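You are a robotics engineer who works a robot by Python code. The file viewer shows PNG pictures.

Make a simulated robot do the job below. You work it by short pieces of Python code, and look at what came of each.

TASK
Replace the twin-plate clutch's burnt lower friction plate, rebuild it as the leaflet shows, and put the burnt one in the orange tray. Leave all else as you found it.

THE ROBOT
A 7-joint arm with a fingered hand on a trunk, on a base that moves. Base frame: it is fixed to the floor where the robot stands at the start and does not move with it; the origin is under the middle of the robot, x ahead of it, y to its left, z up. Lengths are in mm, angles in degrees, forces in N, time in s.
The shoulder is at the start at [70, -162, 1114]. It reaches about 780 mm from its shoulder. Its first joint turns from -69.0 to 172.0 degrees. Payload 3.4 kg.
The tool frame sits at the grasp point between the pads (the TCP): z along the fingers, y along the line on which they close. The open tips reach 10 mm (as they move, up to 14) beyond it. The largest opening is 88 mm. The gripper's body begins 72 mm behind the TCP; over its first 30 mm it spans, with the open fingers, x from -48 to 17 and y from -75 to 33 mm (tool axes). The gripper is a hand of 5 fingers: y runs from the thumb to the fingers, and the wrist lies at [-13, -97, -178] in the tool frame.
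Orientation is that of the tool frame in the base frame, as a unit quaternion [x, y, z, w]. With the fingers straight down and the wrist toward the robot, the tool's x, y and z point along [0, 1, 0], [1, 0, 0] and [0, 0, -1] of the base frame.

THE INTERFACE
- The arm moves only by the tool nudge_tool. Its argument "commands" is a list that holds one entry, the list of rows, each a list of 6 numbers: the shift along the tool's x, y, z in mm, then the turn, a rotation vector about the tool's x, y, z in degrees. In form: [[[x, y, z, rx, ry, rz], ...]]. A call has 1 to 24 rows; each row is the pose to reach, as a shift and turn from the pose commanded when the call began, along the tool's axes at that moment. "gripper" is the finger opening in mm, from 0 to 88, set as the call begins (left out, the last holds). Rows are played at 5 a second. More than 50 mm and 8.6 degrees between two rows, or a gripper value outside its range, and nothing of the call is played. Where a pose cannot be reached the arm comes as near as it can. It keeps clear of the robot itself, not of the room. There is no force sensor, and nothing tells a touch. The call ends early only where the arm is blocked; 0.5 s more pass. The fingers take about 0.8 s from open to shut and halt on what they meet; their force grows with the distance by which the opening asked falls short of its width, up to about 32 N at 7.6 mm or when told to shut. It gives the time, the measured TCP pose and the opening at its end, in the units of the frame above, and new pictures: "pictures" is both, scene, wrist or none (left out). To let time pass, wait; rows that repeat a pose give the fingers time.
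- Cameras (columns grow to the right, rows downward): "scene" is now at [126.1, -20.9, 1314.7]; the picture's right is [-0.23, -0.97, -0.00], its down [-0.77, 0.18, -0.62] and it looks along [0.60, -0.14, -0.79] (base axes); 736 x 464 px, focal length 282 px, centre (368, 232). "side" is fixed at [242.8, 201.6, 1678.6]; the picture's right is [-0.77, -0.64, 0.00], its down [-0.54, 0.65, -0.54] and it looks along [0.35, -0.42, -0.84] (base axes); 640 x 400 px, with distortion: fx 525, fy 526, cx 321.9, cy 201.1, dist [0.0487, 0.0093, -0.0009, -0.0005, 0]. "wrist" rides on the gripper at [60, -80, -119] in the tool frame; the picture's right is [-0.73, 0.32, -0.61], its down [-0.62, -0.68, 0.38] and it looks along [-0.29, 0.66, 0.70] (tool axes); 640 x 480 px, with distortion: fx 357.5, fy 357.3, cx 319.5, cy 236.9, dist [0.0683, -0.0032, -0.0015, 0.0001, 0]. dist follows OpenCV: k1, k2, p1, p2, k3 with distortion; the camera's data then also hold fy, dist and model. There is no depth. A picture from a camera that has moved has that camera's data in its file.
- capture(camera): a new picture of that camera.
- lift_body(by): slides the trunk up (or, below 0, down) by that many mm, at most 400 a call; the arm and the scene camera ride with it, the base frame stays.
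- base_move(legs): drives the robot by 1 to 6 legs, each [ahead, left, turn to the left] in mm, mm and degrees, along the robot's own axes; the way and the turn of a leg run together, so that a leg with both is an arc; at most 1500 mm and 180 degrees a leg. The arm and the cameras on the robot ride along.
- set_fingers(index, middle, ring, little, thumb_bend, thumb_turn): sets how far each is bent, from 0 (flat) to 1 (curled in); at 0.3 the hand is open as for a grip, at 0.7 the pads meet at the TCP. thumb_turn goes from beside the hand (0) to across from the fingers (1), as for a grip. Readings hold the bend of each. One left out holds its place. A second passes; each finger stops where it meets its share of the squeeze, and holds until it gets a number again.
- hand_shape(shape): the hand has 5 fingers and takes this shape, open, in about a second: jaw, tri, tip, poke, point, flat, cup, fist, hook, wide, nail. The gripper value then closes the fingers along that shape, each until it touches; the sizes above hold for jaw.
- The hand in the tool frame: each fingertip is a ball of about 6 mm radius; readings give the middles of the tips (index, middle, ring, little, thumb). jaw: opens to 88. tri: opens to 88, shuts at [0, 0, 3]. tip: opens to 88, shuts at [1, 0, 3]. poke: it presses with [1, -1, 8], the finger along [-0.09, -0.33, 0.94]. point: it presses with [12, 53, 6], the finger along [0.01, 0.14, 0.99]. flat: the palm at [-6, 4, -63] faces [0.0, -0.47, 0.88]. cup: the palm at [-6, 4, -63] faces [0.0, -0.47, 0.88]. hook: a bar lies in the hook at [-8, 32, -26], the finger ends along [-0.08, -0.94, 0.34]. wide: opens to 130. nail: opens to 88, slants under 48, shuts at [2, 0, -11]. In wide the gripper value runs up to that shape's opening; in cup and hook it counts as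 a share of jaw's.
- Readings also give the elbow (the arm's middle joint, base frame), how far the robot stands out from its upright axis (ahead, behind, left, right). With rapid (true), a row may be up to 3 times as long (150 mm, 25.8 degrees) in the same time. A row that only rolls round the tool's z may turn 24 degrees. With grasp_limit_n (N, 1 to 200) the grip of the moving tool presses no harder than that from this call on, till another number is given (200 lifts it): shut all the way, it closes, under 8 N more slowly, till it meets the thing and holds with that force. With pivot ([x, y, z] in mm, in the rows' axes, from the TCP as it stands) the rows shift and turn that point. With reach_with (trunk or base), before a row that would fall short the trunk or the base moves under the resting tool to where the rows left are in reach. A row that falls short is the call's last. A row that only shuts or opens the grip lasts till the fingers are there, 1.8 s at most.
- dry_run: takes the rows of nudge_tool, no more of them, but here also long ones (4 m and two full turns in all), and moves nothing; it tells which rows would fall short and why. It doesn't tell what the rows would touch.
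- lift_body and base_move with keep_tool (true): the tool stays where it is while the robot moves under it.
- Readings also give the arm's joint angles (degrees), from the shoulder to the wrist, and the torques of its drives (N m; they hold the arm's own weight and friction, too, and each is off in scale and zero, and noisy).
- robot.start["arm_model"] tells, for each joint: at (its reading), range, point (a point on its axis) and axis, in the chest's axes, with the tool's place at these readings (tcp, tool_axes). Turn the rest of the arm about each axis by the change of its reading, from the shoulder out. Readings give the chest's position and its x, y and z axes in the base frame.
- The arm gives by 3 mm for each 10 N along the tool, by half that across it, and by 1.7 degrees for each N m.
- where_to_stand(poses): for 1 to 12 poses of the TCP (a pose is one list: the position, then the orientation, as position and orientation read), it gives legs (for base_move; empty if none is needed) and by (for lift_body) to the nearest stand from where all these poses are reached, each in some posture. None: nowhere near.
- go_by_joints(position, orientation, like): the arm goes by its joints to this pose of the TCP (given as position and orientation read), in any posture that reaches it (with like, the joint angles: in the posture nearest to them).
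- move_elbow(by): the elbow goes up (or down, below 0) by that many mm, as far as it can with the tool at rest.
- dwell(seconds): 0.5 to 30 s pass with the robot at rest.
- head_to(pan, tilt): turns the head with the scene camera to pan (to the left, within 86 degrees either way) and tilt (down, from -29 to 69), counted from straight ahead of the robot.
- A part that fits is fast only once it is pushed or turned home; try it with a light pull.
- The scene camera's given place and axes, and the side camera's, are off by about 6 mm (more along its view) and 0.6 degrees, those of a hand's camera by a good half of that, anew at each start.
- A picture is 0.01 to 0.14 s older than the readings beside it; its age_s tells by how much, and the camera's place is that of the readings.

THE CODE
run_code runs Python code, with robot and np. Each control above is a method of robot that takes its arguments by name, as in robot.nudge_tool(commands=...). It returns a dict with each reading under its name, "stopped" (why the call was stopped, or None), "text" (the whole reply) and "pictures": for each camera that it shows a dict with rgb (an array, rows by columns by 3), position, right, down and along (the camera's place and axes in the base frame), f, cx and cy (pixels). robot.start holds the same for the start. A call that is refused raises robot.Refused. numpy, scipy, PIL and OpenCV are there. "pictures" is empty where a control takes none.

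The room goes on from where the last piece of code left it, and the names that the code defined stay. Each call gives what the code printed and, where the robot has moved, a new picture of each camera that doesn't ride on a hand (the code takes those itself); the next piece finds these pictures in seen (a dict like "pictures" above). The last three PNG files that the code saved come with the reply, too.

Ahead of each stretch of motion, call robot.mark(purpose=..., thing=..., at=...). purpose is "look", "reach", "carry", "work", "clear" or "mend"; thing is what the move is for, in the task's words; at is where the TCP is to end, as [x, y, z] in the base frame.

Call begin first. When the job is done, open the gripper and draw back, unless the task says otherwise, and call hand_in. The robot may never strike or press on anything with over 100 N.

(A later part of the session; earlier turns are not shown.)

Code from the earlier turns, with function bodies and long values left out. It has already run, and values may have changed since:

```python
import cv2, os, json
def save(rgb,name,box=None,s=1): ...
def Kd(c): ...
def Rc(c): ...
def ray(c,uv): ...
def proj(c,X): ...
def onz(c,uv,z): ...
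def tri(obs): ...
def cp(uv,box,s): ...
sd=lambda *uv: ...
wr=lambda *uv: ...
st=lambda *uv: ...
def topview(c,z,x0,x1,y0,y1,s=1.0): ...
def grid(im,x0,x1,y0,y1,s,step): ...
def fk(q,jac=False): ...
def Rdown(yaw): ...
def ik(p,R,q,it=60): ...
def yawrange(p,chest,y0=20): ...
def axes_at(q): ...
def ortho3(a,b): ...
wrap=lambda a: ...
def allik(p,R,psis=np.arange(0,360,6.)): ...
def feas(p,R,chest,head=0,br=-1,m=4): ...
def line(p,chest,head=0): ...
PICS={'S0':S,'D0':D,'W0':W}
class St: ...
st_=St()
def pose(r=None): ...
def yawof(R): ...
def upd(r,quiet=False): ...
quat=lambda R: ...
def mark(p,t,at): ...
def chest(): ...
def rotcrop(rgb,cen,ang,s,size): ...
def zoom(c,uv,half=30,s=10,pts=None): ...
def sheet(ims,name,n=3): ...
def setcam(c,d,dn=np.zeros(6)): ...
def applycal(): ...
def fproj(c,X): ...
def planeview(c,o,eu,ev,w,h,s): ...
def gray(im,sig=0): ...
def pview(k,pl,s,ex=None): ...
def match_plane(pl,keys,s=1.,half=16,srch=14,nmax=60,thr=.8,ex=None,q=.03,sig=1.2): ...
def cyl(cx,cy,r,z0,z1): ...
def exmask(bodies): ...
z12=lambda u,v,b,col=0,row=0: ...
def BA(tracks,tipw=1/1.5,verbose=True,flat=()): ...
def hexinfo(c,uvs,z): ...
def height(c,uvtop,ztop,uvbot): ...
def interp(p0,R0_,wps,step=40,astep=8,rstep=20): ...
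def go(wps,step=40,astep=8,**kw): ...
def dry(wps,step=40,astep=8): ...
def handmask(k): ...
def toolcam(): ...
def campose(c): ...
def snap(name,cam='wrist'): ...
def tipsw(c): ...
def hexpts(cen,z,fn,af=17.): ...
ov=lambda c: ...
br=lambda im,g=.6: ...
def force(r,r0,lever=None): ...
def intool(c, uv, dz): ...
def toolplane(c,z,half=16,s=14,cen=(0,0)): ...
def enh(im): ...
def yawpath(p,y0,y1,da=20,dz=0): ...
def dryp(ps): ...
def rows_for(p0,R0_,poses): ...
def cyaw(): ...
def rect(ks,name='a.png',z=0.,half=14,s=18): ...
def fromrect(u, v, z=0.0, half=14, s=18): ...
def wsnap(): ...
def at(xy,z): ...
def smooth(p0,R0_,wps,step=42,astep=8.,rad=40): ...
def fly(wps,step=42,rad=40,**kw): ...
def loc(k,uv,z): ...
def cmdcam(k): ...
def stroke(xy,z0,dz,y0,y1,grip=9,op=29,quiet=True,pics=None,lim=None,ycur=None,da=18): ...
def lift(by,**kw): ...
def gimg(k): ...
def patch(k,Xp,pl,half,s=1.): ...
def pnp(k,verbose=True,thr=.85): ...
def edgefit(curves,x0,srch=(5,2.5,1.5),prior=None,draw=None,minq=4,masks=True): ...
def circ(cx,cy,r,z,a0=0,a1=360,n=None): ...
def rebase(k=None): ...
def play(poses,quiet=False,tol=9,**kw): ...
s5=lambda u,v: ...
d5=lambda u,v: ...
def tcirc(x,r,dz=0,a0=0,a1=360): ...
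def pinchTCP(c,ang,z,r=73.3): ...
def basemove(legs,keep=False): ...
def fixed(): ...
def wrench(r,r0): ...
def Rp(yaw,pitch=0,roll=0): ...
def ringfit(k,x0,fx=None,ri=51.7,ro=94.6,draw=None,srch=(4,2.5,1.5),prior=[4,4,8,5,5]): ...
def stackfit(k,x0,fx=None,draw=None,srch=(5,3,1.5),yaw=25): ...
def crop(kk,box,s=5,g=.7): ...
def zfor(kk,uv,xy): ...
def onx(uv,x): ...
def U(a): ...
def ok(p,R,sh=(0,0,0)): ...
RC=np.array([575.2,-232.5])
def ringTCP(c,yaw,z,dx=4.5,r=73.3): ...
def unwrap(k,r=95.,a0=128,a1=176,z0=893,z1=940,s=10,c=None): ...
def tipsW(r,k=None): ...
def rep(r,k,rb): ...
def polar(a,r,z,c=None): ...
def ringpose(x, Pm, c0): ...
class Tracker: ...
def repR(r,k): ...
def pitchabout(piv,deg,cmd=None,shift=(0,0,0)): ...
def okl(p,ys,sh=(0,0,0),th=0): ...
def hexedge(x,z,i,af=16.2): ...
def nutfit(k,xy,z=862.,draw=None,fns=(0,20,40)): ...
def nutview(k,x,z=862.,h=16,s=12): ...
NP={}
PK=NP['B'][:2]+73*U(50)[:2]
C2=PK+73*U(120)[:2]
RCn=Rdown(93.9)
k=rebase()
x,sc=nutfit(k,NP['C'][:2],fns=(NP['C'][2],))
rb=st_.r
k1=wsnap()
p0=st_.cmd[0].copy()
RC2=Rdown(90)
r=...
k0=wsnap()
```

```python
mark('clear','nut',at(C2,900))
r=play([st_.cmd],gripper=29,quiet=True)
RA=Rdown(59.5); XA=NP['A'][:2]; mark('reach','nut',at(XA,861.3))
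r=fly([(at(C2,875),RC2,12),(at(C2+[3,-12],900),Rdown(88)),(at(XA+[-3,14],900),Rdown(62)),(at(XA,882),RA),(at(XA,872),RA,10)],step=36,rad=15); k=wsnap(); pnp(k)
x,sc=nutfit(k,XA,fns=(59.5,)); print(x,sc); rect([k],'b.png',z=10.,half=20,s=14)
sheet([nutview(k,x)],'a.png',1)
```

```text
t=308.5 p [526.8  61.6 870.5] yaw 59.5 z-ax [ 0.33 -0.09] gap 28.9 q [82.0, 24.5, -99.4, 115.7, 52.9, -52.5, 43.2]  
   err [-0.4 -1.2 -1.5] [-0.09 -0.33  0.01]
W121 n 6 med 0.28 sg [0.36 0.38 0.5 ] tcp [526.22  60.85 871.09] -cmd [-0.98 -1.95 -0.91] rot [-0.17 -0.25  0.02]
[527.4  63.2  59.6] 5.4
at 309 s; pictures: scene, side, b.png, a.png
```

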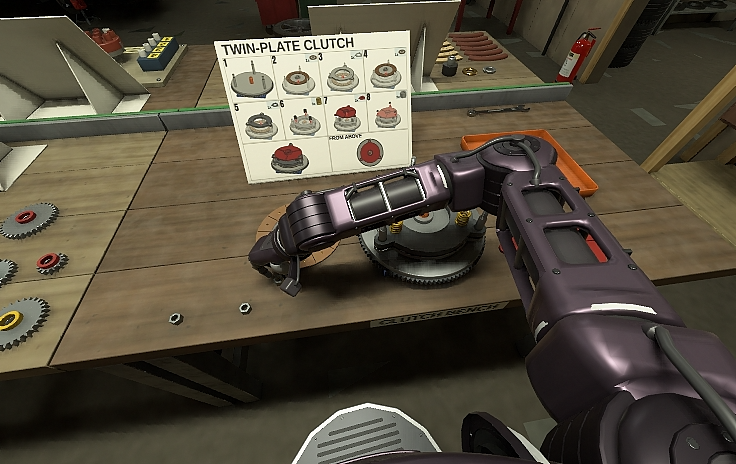

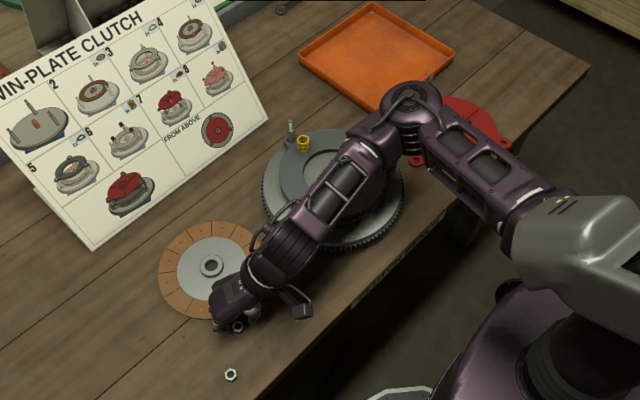

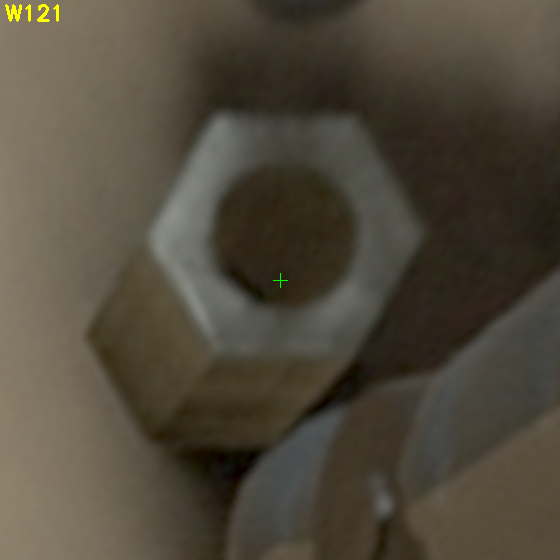

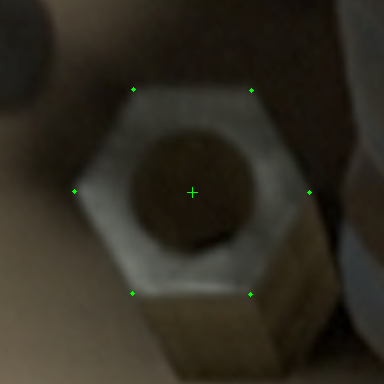

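```python
st_.cmd=(st_.cmd[0]+[-.9,-1.8,-.9],st_.cmd[1])
r=go([(at([527.3,63.0],861.2),RA)],step=6,quiet=True)
r=play([st_.cmd],gripper=10,grasp_limit_n=6); k1=wsnap(); print(r['fingertips'])
PN0=polar(57,39.5,0)[:2]; RPn=Rdown(-33); mark('carry','nut',at(PN0,924))
p0=st_.cmd[0]
r=fly([(p0+[0,0,12],RA,12),(p0+[10,-10,80],Rdown(50)),(np.array([585,-60,1005.]),Rdown(15)),(at(PN0+[0,8],1005),Rdown(-28)),(at(PN0,965),RPn),(at(PN0,944),RPn,11)],step=40,rad=30); k=wsnap(); pnp(k)
rect([k1,k],'a.png',z=0.,half=20,s=14); save(br(PICS[k]['rgb'],.8),'b.png',None,2)
```

```text
t=310.8 p [526.4  63.1 862.2] yaw 59.6 z-ax [ 0.33 -0.09] gap 13.2 q [80.8, 24.1, -99.9, 114.8, 51.6, -52.0, 43.2]  
   err [-0.9  0.1  1. ] [-0.09 -0.33  0.12]
[[0.2, 11.2, 4.3], [-6.9, -2.8, -45.4], [-19.8, -6.2, -51.4], [-30.0, -7.5, -55.5], [-0.5, -13.9, 2.3]]
t=314.4 p [ 596.5 -197.9  946. ] yaw -32.9 z-ax [ 0.05 -0.1 ] gap 12.6 q [121.5, 39.1, -133.0, 122.7, 63.1, -74.2, 119.6]  
   err [-0.21  1.47  2.  ] [-0.1  -0.05  0.07]
W123 n 35 med 0.28 sg [0.34 0.4  0.51] tcp [ 595.5  -198.92  946.4 ] -cmd [-1.22  0.45  2.4 ] rot [-0.13  0.02  0.14]
at 314 s; pictures: scene, side, a.png, b.png
```

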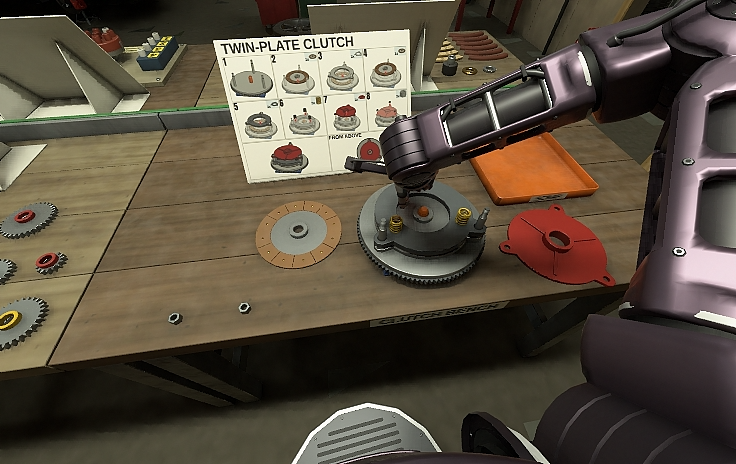

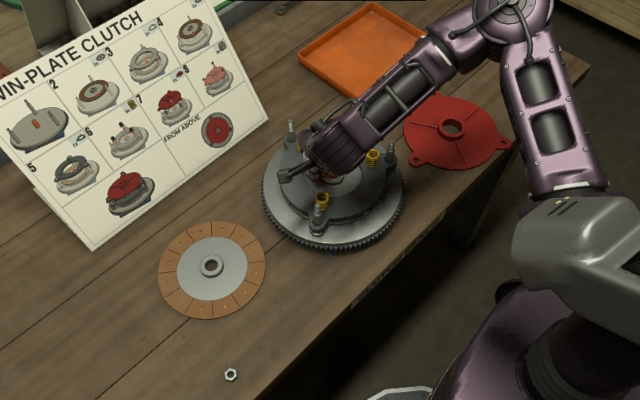

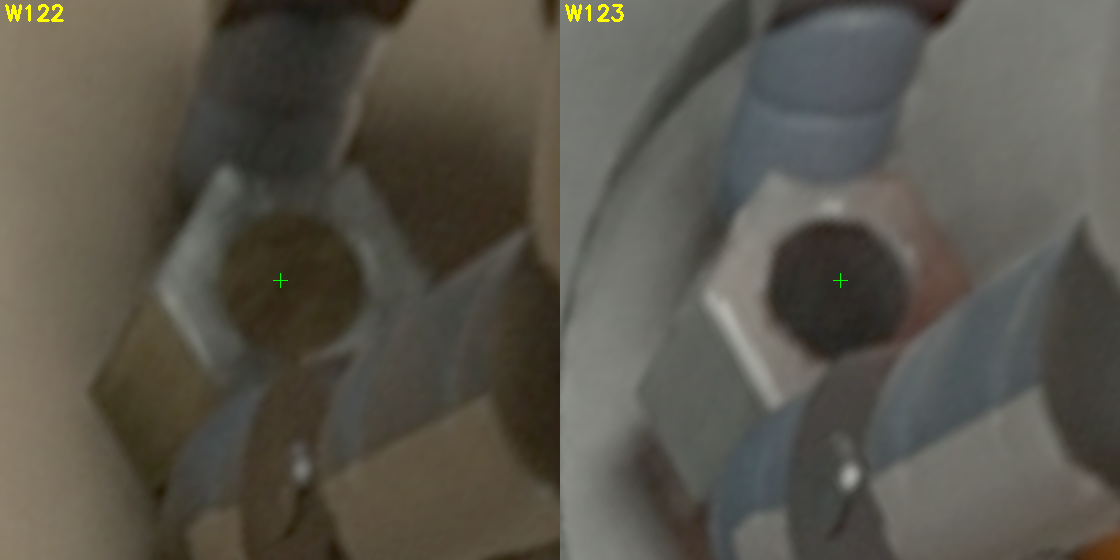

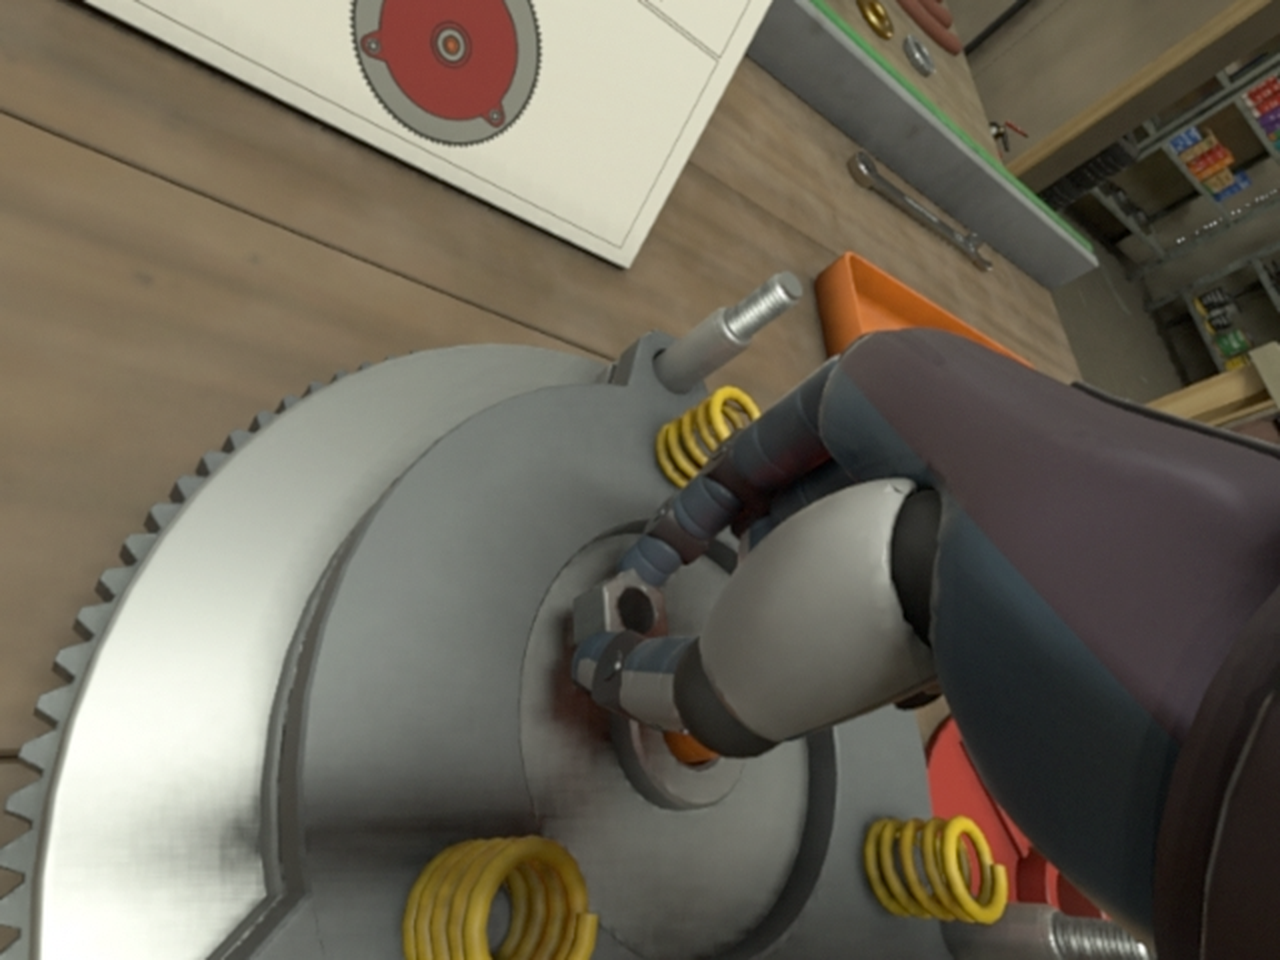

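```python
st_.cmd=(st_.cmd[0]+[-.9,.7,2.2],st_.cmd[1]); rb=st_.r
r=go([(at(PN0,931),RPn),(at(PN0,924.6),RPn,4)],step=9); k0=wsnap(); pnp(k0); print(force(r,rb)[0])
mark('clear','nut',at(PN0,965))
r=play([st_.cmd],gripper=23,quiet=True); k1=wsnap(); pnp(k1); print(r['fingertips'])
rect([k0,k1],'a.png',z=0.,half=20,s=14)
```

```text
t=315.5 p [ 596.9 -199.1  925.4] yaw -32.8 z-ax [ 0.05 -0.1 ] gap 12.6 q [118.1, 38.8, -133.7, 122.0, 59.6, -73.6, 121.5]  
   err [0.19 0.27 0.8 ] [-0.1  -0.05  0.23]
W124 n 33 med 0.24 sg [0.37 0.41 0.53] tcp [ 596.08 -199.57  925.15] -cmd [-0.63 -0.19  0.55] rot [-0.08 -0.07  0.23]
[-1.76 -0.69  0.33]
W125 n 33 med 0.29 sg [0.36 0.41 0.53] tcp [ 595.87 -199.71  924.79] -cmd [-0.85 -0.34  0.19] rot [-0.09 -0.02  0.21]
[[-0.3, 17.1, 4.1], [-7.1, -3.1, -41.3], [-20.5, -5.6, -48.8], [-31.5, -5.9, -54.0], [1.4, -17.8, 2.5]]
at 317 s; pictures: scene, side, a.png
```

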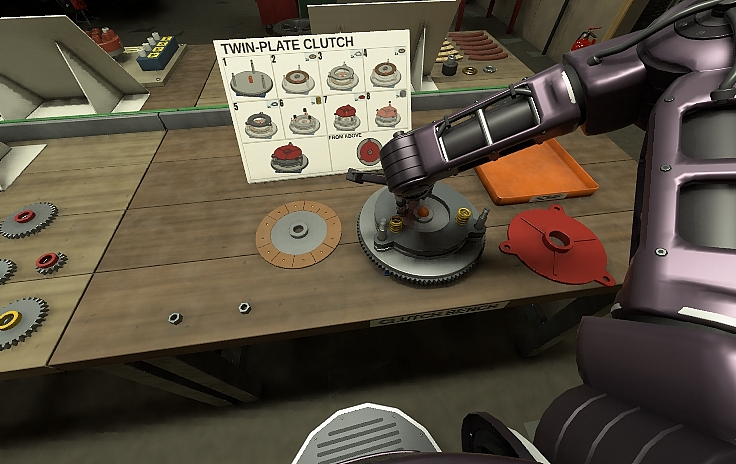

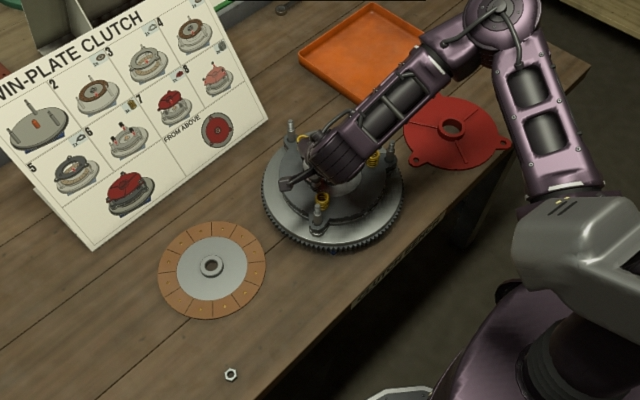

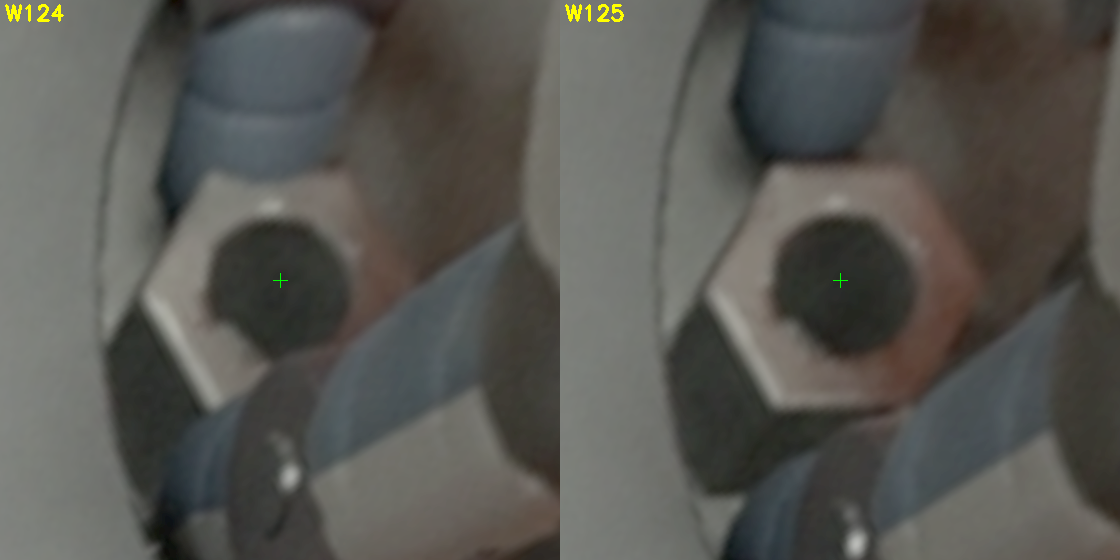

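```python
YH=87; RH=Rdown(YH); AX0=at(RC,0)-20*RH[:,0]
mark('reach','pressure plate',AX0+97*RH[:,1]+[0,0,915])
r=fly([(at(PN0,945),RPn,12),(at(PN0,1000),Rdown(-25)),(AX0+96*RH[:,1]+[0,0,1000],Rp(YH,8))],step=36,rad=15)
r=upd(robot.set_fingers(index=.76,middle=.77,thumb_bend=.10)); print(r['fingertips'],r['bend']); k=wsnap(); pnp(k); fx=fixed()
save(br(PICS[k]['rgb'],.7),'b.png',None,2)
c=PICS[fx[0]]; u=fproj(c,pose()[0][None])[0]; a=br(zoom(c,u,50,7),.7)
c=PICS[fx[1]]; u=fproj(c,pose()[0][None])[0]; b=br(zoom(c,u,70,5),.7)
sheet([a,b],'f.png',2)
```

```text
t=321.0 p [ 600.5 -139.5  999.7] yaw 87.1 z-ax [-0.31 -7.89] gap 22.1 q [109.6, 44.4, -108.4, 94.2, 123.8, -63.1, -46.0]  
   err [ 0.3  -1.82 -0.3 ] [ 0.08 -0.09  0.13]
t=322.3 p [ 600.6 -139.6  999.7] yaw 87.0 z-ax [-0.32 -8.  ] gap 40.3 q [109.6, 44.4, -108.5, 94.3, 123.7, -63.0, -45.8]  
[[3.6, 3.9, -0.4], [-8.2, -3.2, -35.7], [-20.9, -4.1, -46.7], [-31.0, -5.9, -52.1], [-5.8, -49.7, 0.7]] [0.72, 0.91, 0.95, 0.96, 0.34, 1.0]
W126 n 18 med 0.42 sg [0.38 0.39 0.49] tcp [ 601.41 -139.47  998.85] -cmd [ 1.21 -1.79 -1.15] rot [ 0.05 -0.2  -0.11]
at 322 s; pictures: scene, side, b.png, f.png
```

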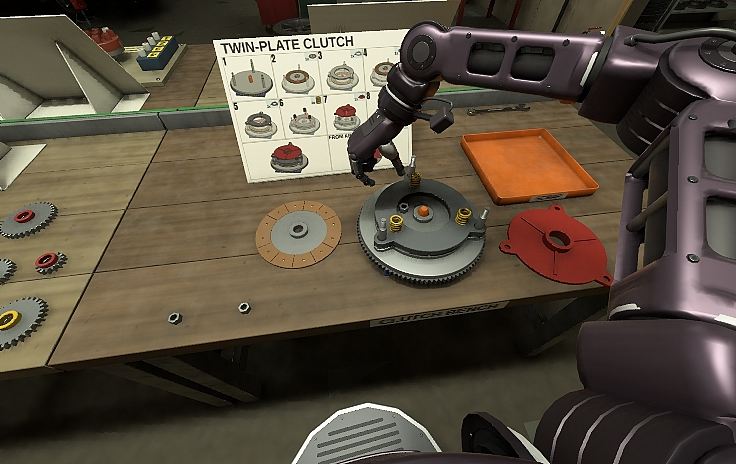

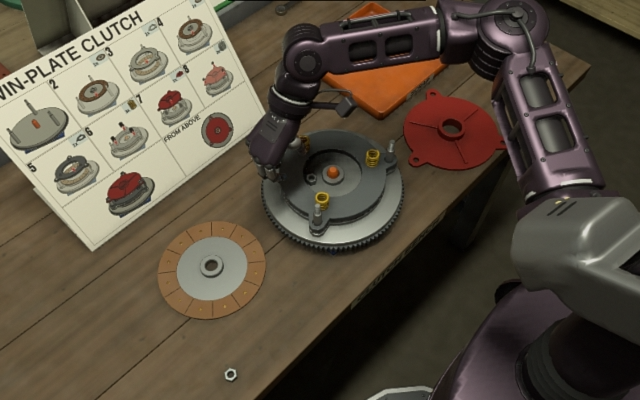

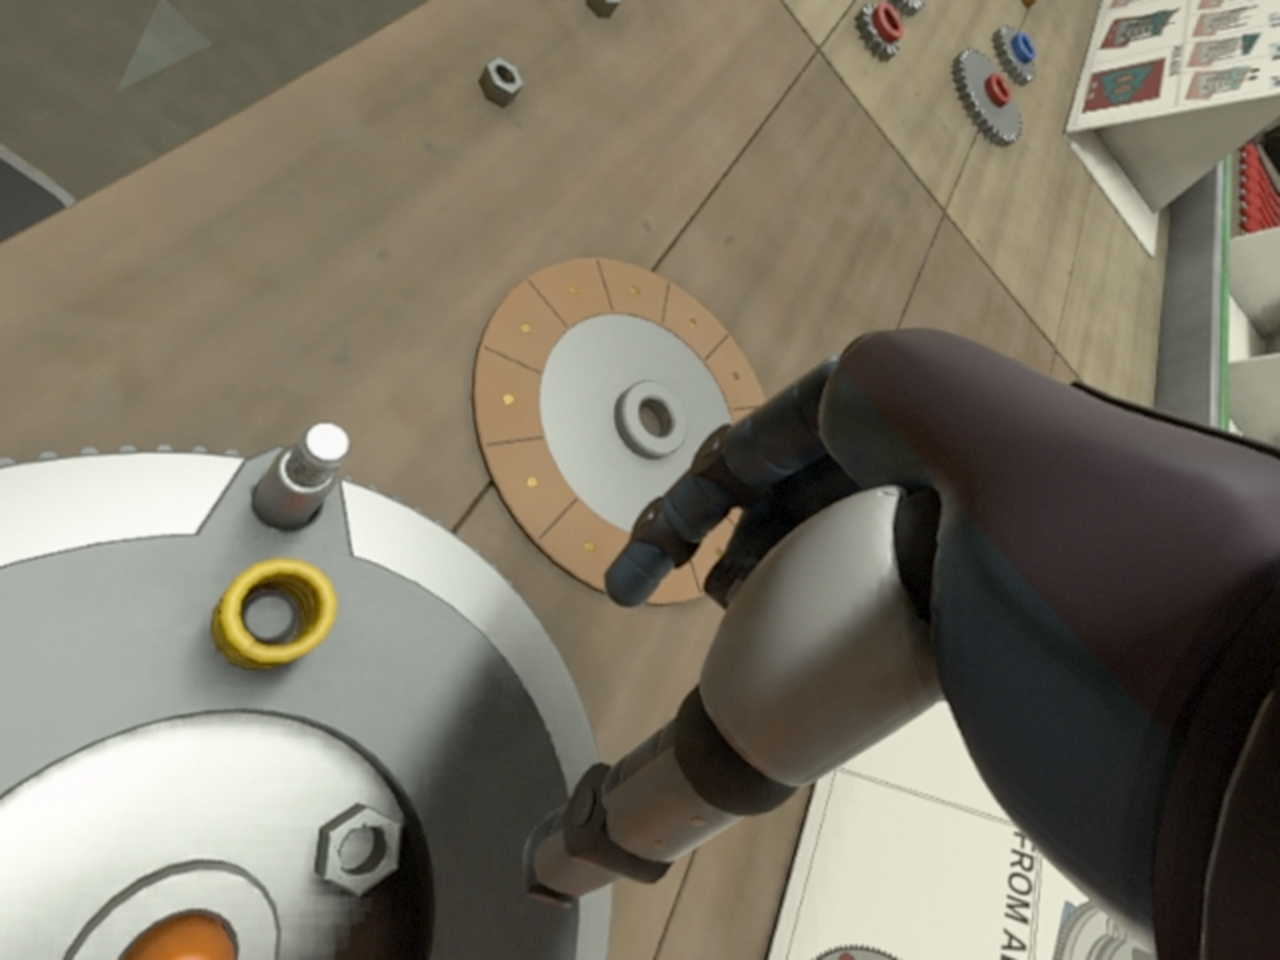

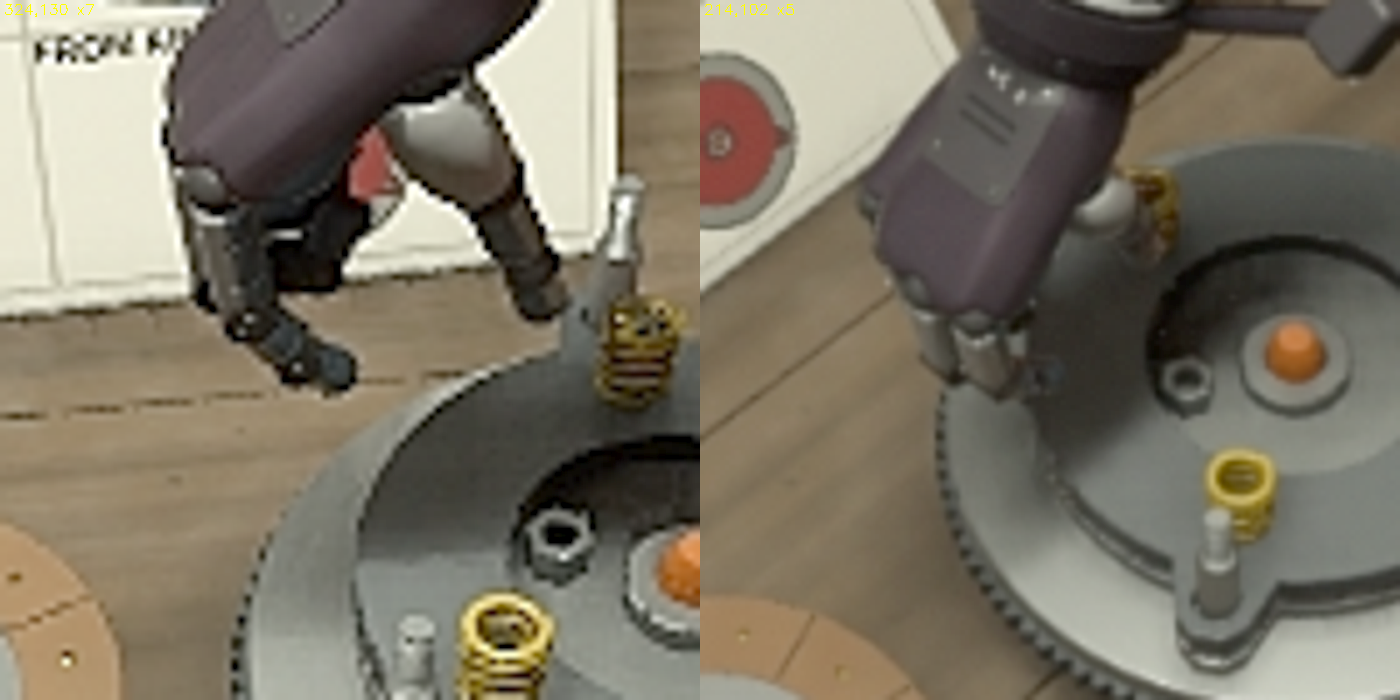

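```python
r=go([(AX0+101*RH[:,1]+[0,0,962],Rp(YH,8))],step=20,grasp_limit_n=200); print(r['fingertips'],r['bend'])
r=upd(robot.set_fingers(index=.74,middle=.75,thumb_bend=.10)); print(r['fingertips'],r['bend']); k=wsnap(); pnp(k); fx=fixed()
save(br(PICS[k]['rgb'],.7),'b.png',None,2)
def handviews(fx,name='f.png',p=None):
    p=pose()[0] if p is None else p
    c=PICS[fx[0]]; u=fproj(c,p[None])[0]; a=br(zoom(c,u,50,7),.7)
    c=PICS[fx[1]]; u=fproj(c,p[None])[0]; b=br(zoom(c,u,70,5),.7)
    sheet([a,b],name,2)
handviews(fx)
```

```text
t=323.3 p [ 601.8 -131.   960.1] yaw 87.0 z-ax [-0.32 -8.  ] gap 41.2 q [104.9, 43.9, -109.2, 95.1, 120.3, -58.6, -45.7]  
   err [ 1.34  1.69 -1.9 ] [-0.03 -0.09  0.02]
[[4.3, -5.9, -5.3], [-7.7, -7.6, -20.7], [-20.9, -4.1, -46.7], [-31.0, -5.9, -52.1], [-5.9, -59.9, -4.9]] [0.76, 0.83, 0.95, 0.96, 0.16, 1.0]
t=324.2 p [ 601.8 -131.1  960.3] yaw 87.0 z-ax [-0.32 -8.  ] gap 45.0 q [105.0, 43.9, -109.2, 95.1, 120.4, -58.6, -45.7]  
[[3.9, -2.1, -2.6], [-9.9, -2.0, -4.3], [-20.9, -4.1, -46.7], [-31.0, -5.9, -52.1], [-6.0, -61.7, -4.0]] [0.74, 0.75, 0.95, 0.96, 0.12, 1.0]
W127 n 14 med 0.33 sg [0.36 0.39 0.55] tcp [ 601.94 -133.49  959.82] -cmd [ 1.48 -0.81 -2.18] rot [ 0.02 -0.33 -0.1 ]
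at 324 s; pictures: scene, side, b.png, f.png
```

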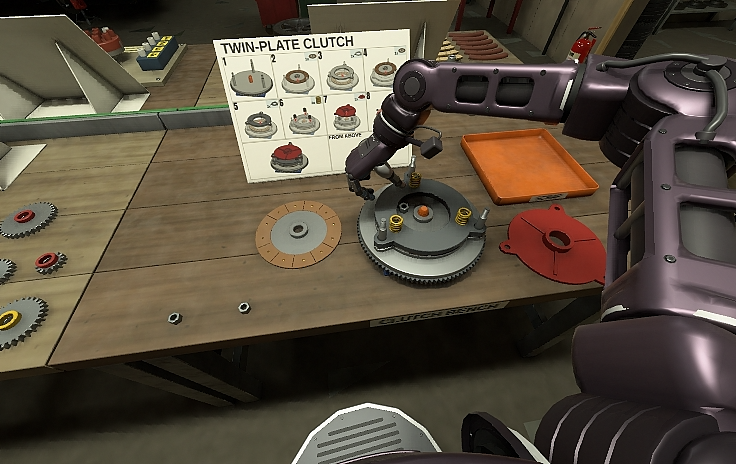

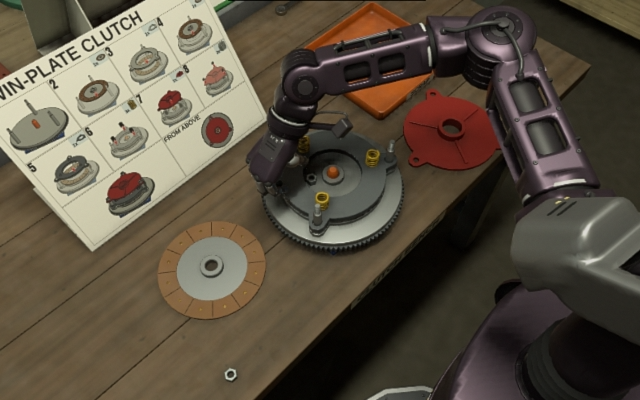

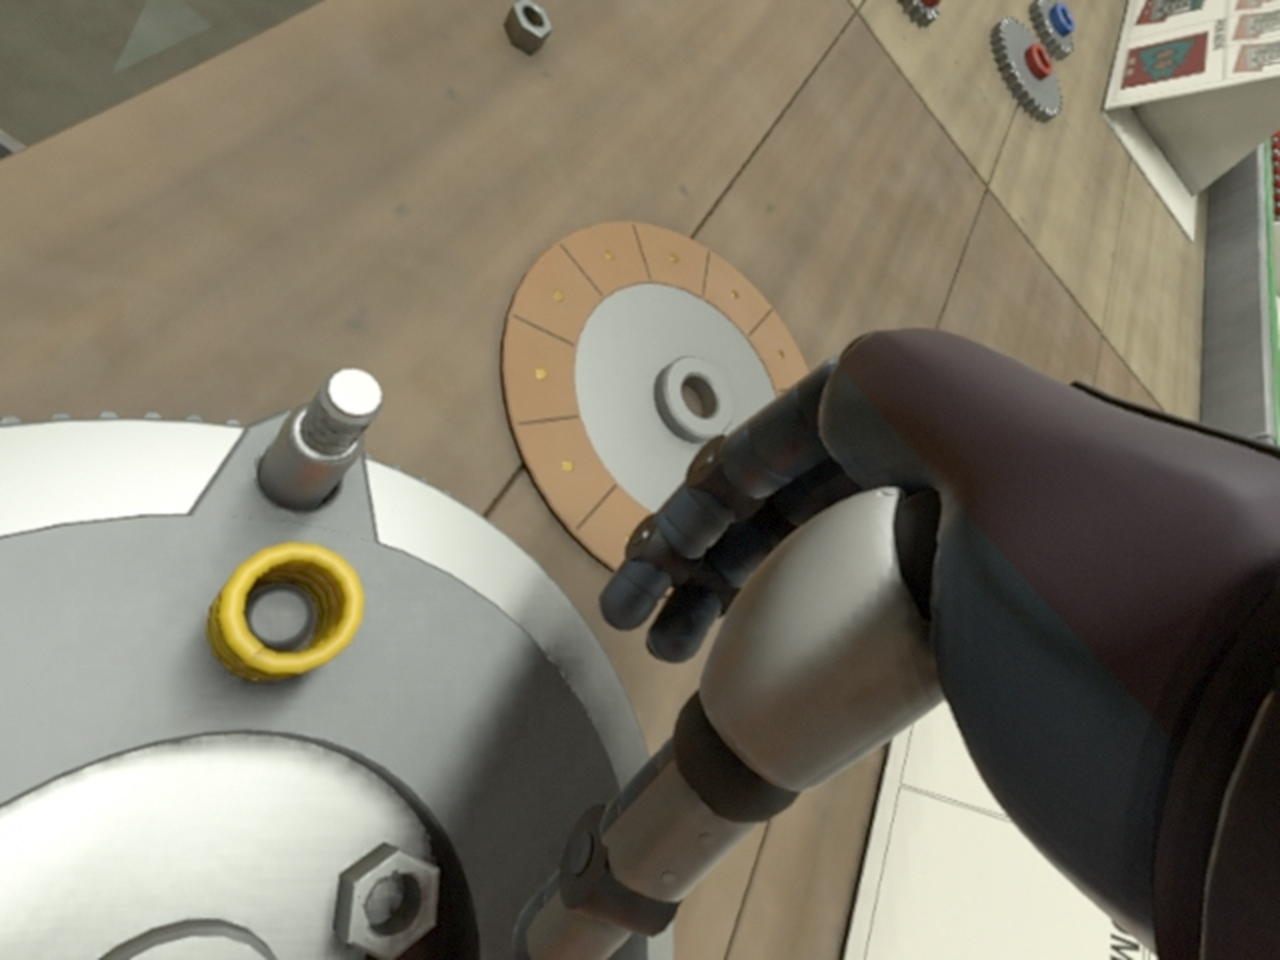

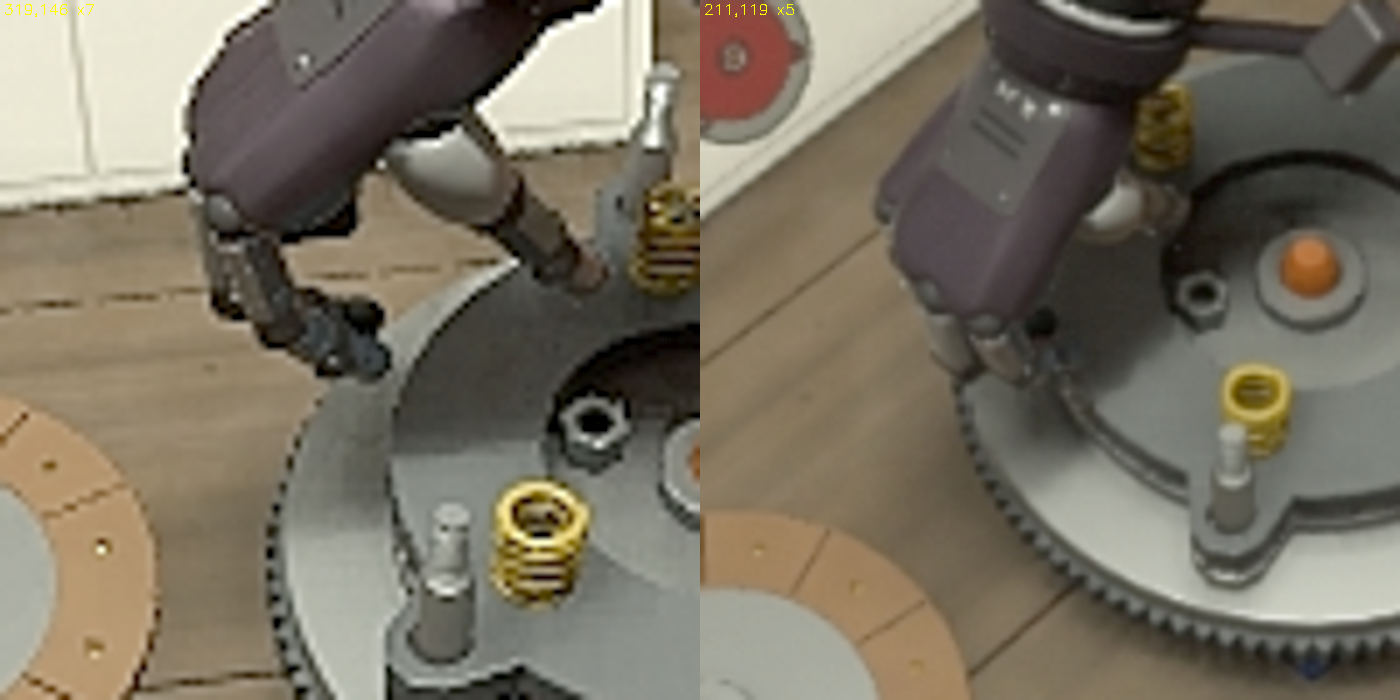

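```python
r=upd(robot.set_fingers(index=.66,middle=.675,thumb_bend=0.0)); print(r['fingertips'],r['bend']); k=wsnap(); pnp(k); fx=fixed()
for kk in ('W126','W127',k): print(nutfit(kk,PN0,924.8,fns=(27,)))
def seatfit(ks,z=924.5,draw=None,arcs=((30,215),(60,100))):
    cur=[]
    for kk in ks: cur+=[(kk,lambda x:circ(x[0],x[1],51.9,z,*arcs[0]))]+[(kk,lambda x,a=a:circ(x[0],x[1],94.7,z,*a)) for a in arcs[1:]]
    return edgefit(cur,RC,srch=(4,2.5,1.5),prior=[2,2],draw=draw)
print(seatfit(['W126',k],arcs=((70,170),(70,100),(130,150)),draw=('a.png',600)))
handviews(fx)
def sidetool(k,x=0.,cen=(-20,-25),half=65,s=6):
    c=PICS[k]; p,R=campose(PICS[LASTW]); g=np.arange(-half,half,1/s); Y,Z=np.meshgrid(cen[0]-g,cen[1]+g)
    uv=fproj(c,np.c_[np.full(Y.size,x),Y.ravel(),Z.ravel()]@R.T+p)
    im=br(cv2.remap(c['rgb'],uv[:,0].reshape(Y.shape).astype('f4'),uv[:,1].reshape(Y.shape).astype('f4'),cv2.INTER_CUBIC),.6).copy()
    for t in np.array(st_.r['fingertips'])[[0,4]]: cv2.circle(im,(int((cen[0]+half-t[1])*s),int((t[2]-cen[1]+half)*s)),6*s,(0,255,0),1)
    return im
LASTW=k; sheet([sidetool(fx[0],4),sidetool(fx[0],10)],'b.png',2)
```

```text
t=325.1 p [ 601.8 -131.1  960.3] yaw 87.0 z-ax [-0.32 -8.  ] gap 62.2 q [105.0, 43.9, -109.2, 95.1, 120.4, -58.6, -45.7]  
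[[5.3, 9.7, 2.9], [-9.3, 8.6, 2.8], [-20.9, -4.1, -46.7], [-31.0, -5.9, -52.1], [-6.4, -64.8, -7.3]] [0.66, 0.67, 0.95, 0.96, 0.0, 1.0]
W128 n 14 med 0.34 sg [0.36 0.39 0.55] tcp [ 601.91 -133.5   959.86] -cmd [ 1.45 -0.81 -2.14] rot [ 0.02 -0.32 -0.11]
(array([ 596. , -199.9,   26.8]), 3.57)
(array([ 595.9, -199.7,   29.4]), 4.31)
(array([ 595.9, -199.7,   29.8]), 4.25)
(array([ 575.46, -232.33]), '14:0.77 6:0.17 5:0.07 10:0.37 5:0.22 3:0.32')
at 325 s; pictures: scene, side, a.png, f.png, b.png
```

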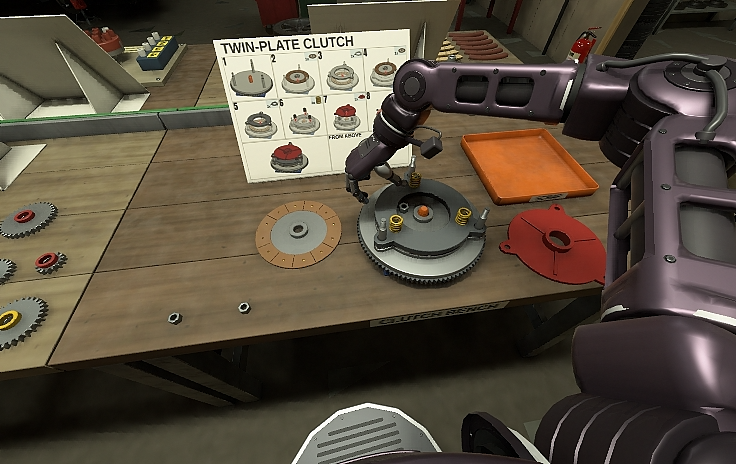

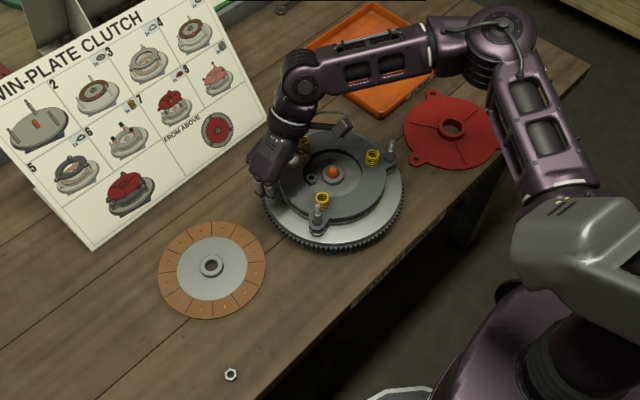

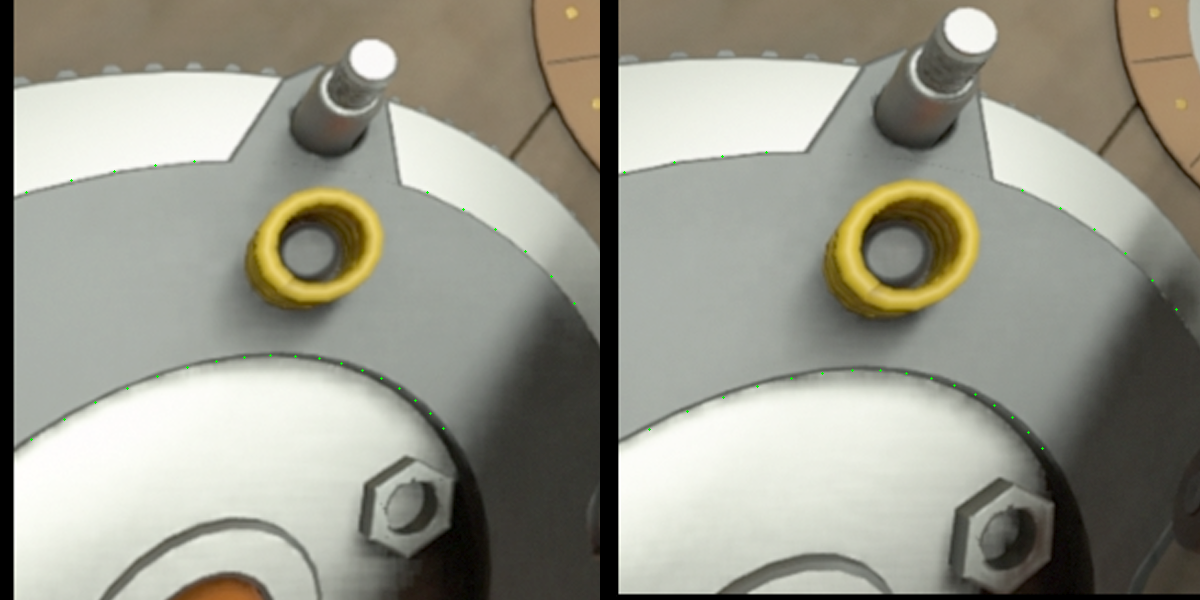

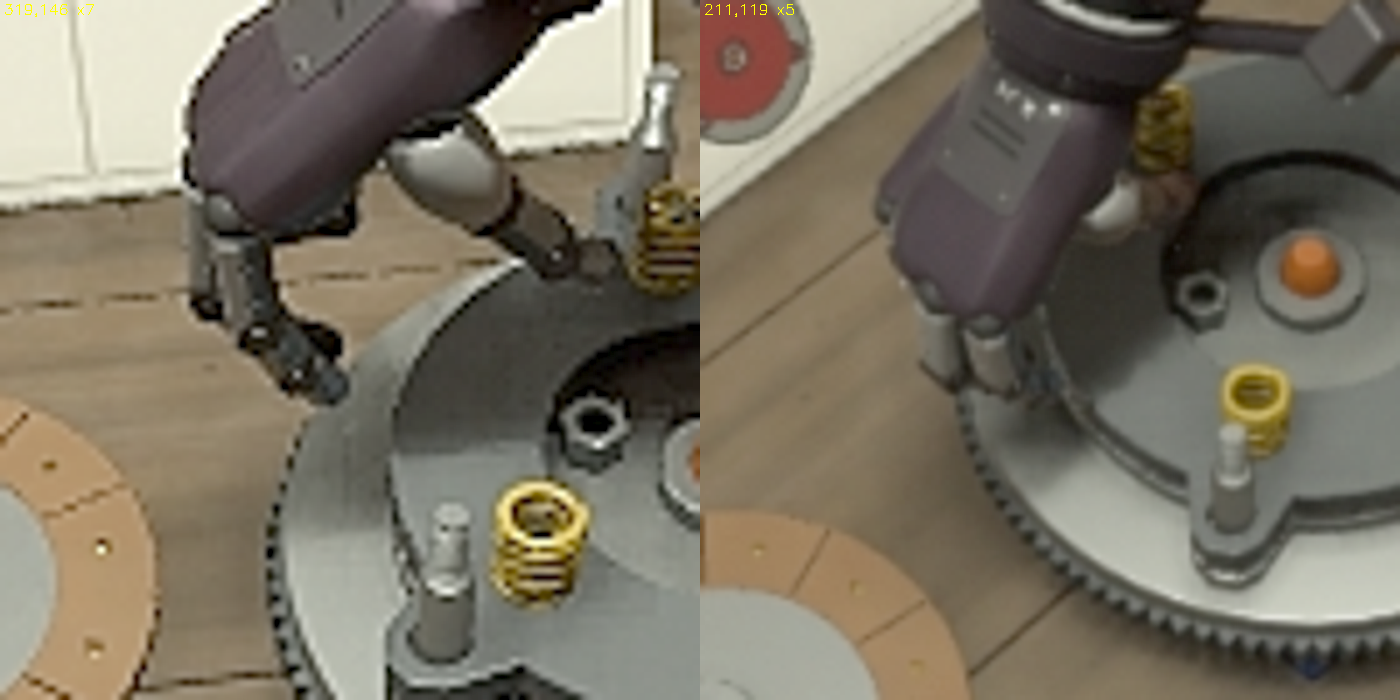

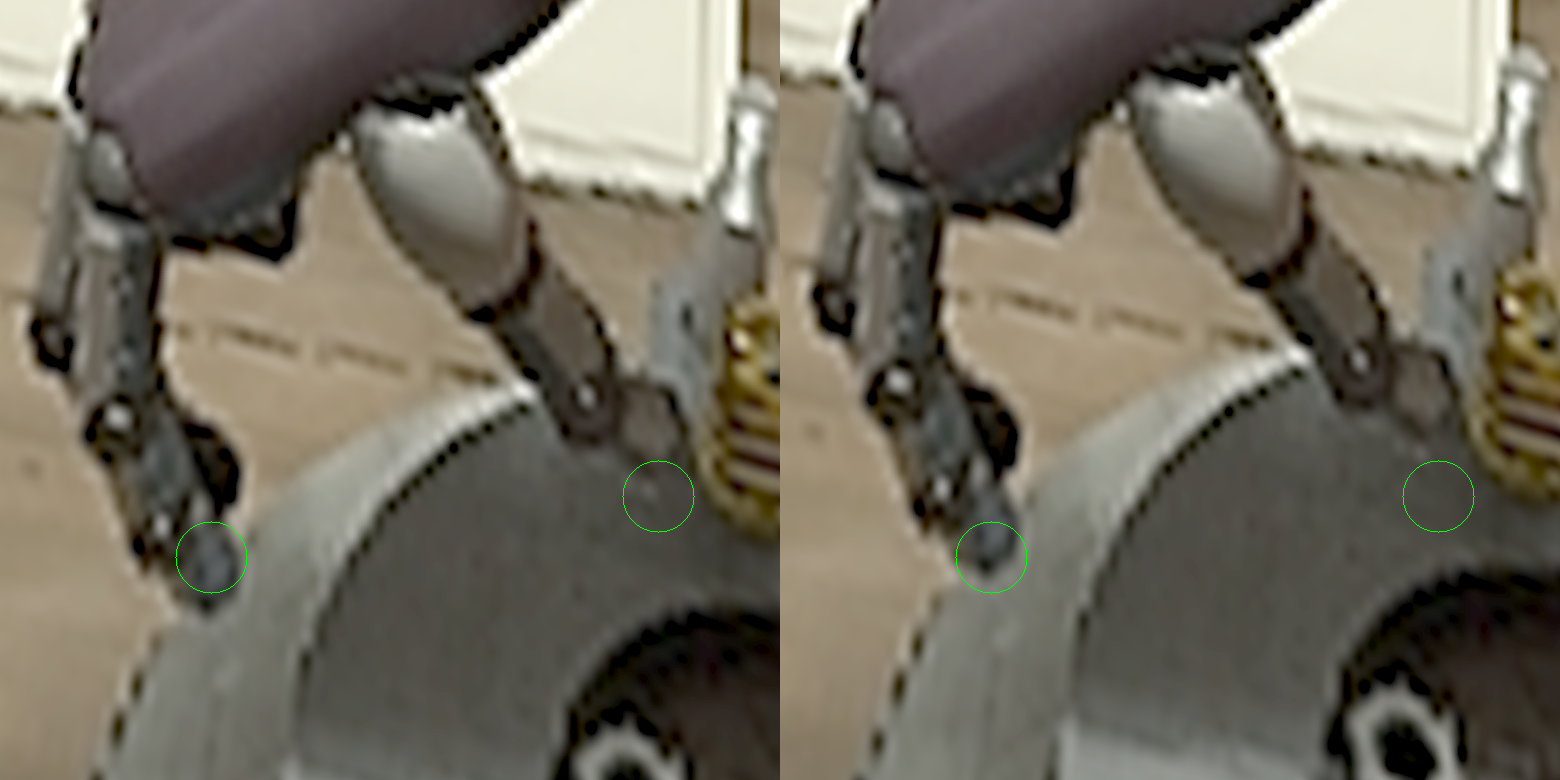

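```python
RC=np.array([575.3,-232.4]); NUT0=np.array([595.9,-199.7])
xh,yh=RH[:,0],RH[:,1]; print('nut lateral,long',(at(NUT0,0)-at(RC,0))@xh,(at(NUT0,0)-at(RC,0))@yh)
HP=np.array([-2,9.2,2.85]); LAT=-14.6
def hookpose(y,z,th,lat=None,hp=None):
    R=Rp(YH,th); return (at(RC,z)+(LAT if lat is None else lat)*xh+y*yh-R@(HP if hp is None else hp),R)
def hk(r,k):
    T=tipsW(r,k); d=T-at(RC,0); p,R=campose(PICS[k])
    print(k,'lag',np.round(st_.cmd[0]-p,1),'F',np.round(force(r,rb)[0]@np.c_[xh,yh,[0,0,1]],1),'| idx,mid,thumb lat',np.round(d@xh,1)[[0,1,4]],'y',np.round(d@yh,1)[[0,1,4]],'rho',np.round(np.linalg.norm(d[:,:2],axis=1),1)[[0,1]],'z',T[[0,1,4],2],'t',r['time'])
k=rebase(k)
r=go([hookpose(104,935,12),hookpose(104,918,12)],step=14); k=rebase(); rb=r; hk(r,k)
r=go([hookpose(104,910.8,12)],step=4,quiet=True); k=wsnap(); pnp(k); hk(r,k); rb=r; fx=fixed(); LASTW=k
save(br(PICS[k]['rgb'],.7),'b.png',None,2); handviews(fx)
```

```text
nut lateral,long -18.860382646799977 33.733306485079225
W128 n 15 med 0.39 sg [0.36 0.38 0.55] tcp [ 601.89 -133.42  959.91] -cmd [ 1.43 -0.73 -2.09] rot [ 0.01 -0.33 -0.11]
t=326.3 p [ 592.5 -137.1  923.9] yaw 87.0 z-ax [ -0.99 -11.72] gap 61.9 q [103.5, 43.0, -113.3, 97.5, 115.8, -55.6, -42.9]  
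   err [-0.39  0.5   1.2 ] [ 0.18  0.37 -0.04]
W129 n 15 med 0.55 sg [0.29 0.39 0.55] tcp [ 591.83 -137.23  922.79] -cmd [-1.06  0.36  0.09] rot [ 0.24  0.42 -0.18]
W129 lag [0. 0. 0.] F [0. 0. 0.] | idx,mid,thumb lat [ -6.2 -20.8 -17.8] y [104.9 103.7  34. ] rho [105.1 105.8] z [918.  918.2 943.1] t 326.3
W130 n 15 med 0.67 sg [0.29 0.38 0.55] tcp [ 593.28 -138.51  915.5 ] -cmd [ 0.4  -0.91 -0.  ] rot [-0.41 -0.26  0.1 ]
W130 lag [-0.4  0.9  0. ] F [-0.9  0.7 -1.8] | idx,mid,thumb lat [ -7.8 -22.4 -19.4] y [103.5 102.5  33. ] rho [103.8 104.9] z [910.6 911.  936.6] t 327.0
at 327 s; pictures: scene, side, b.png, f.png
```

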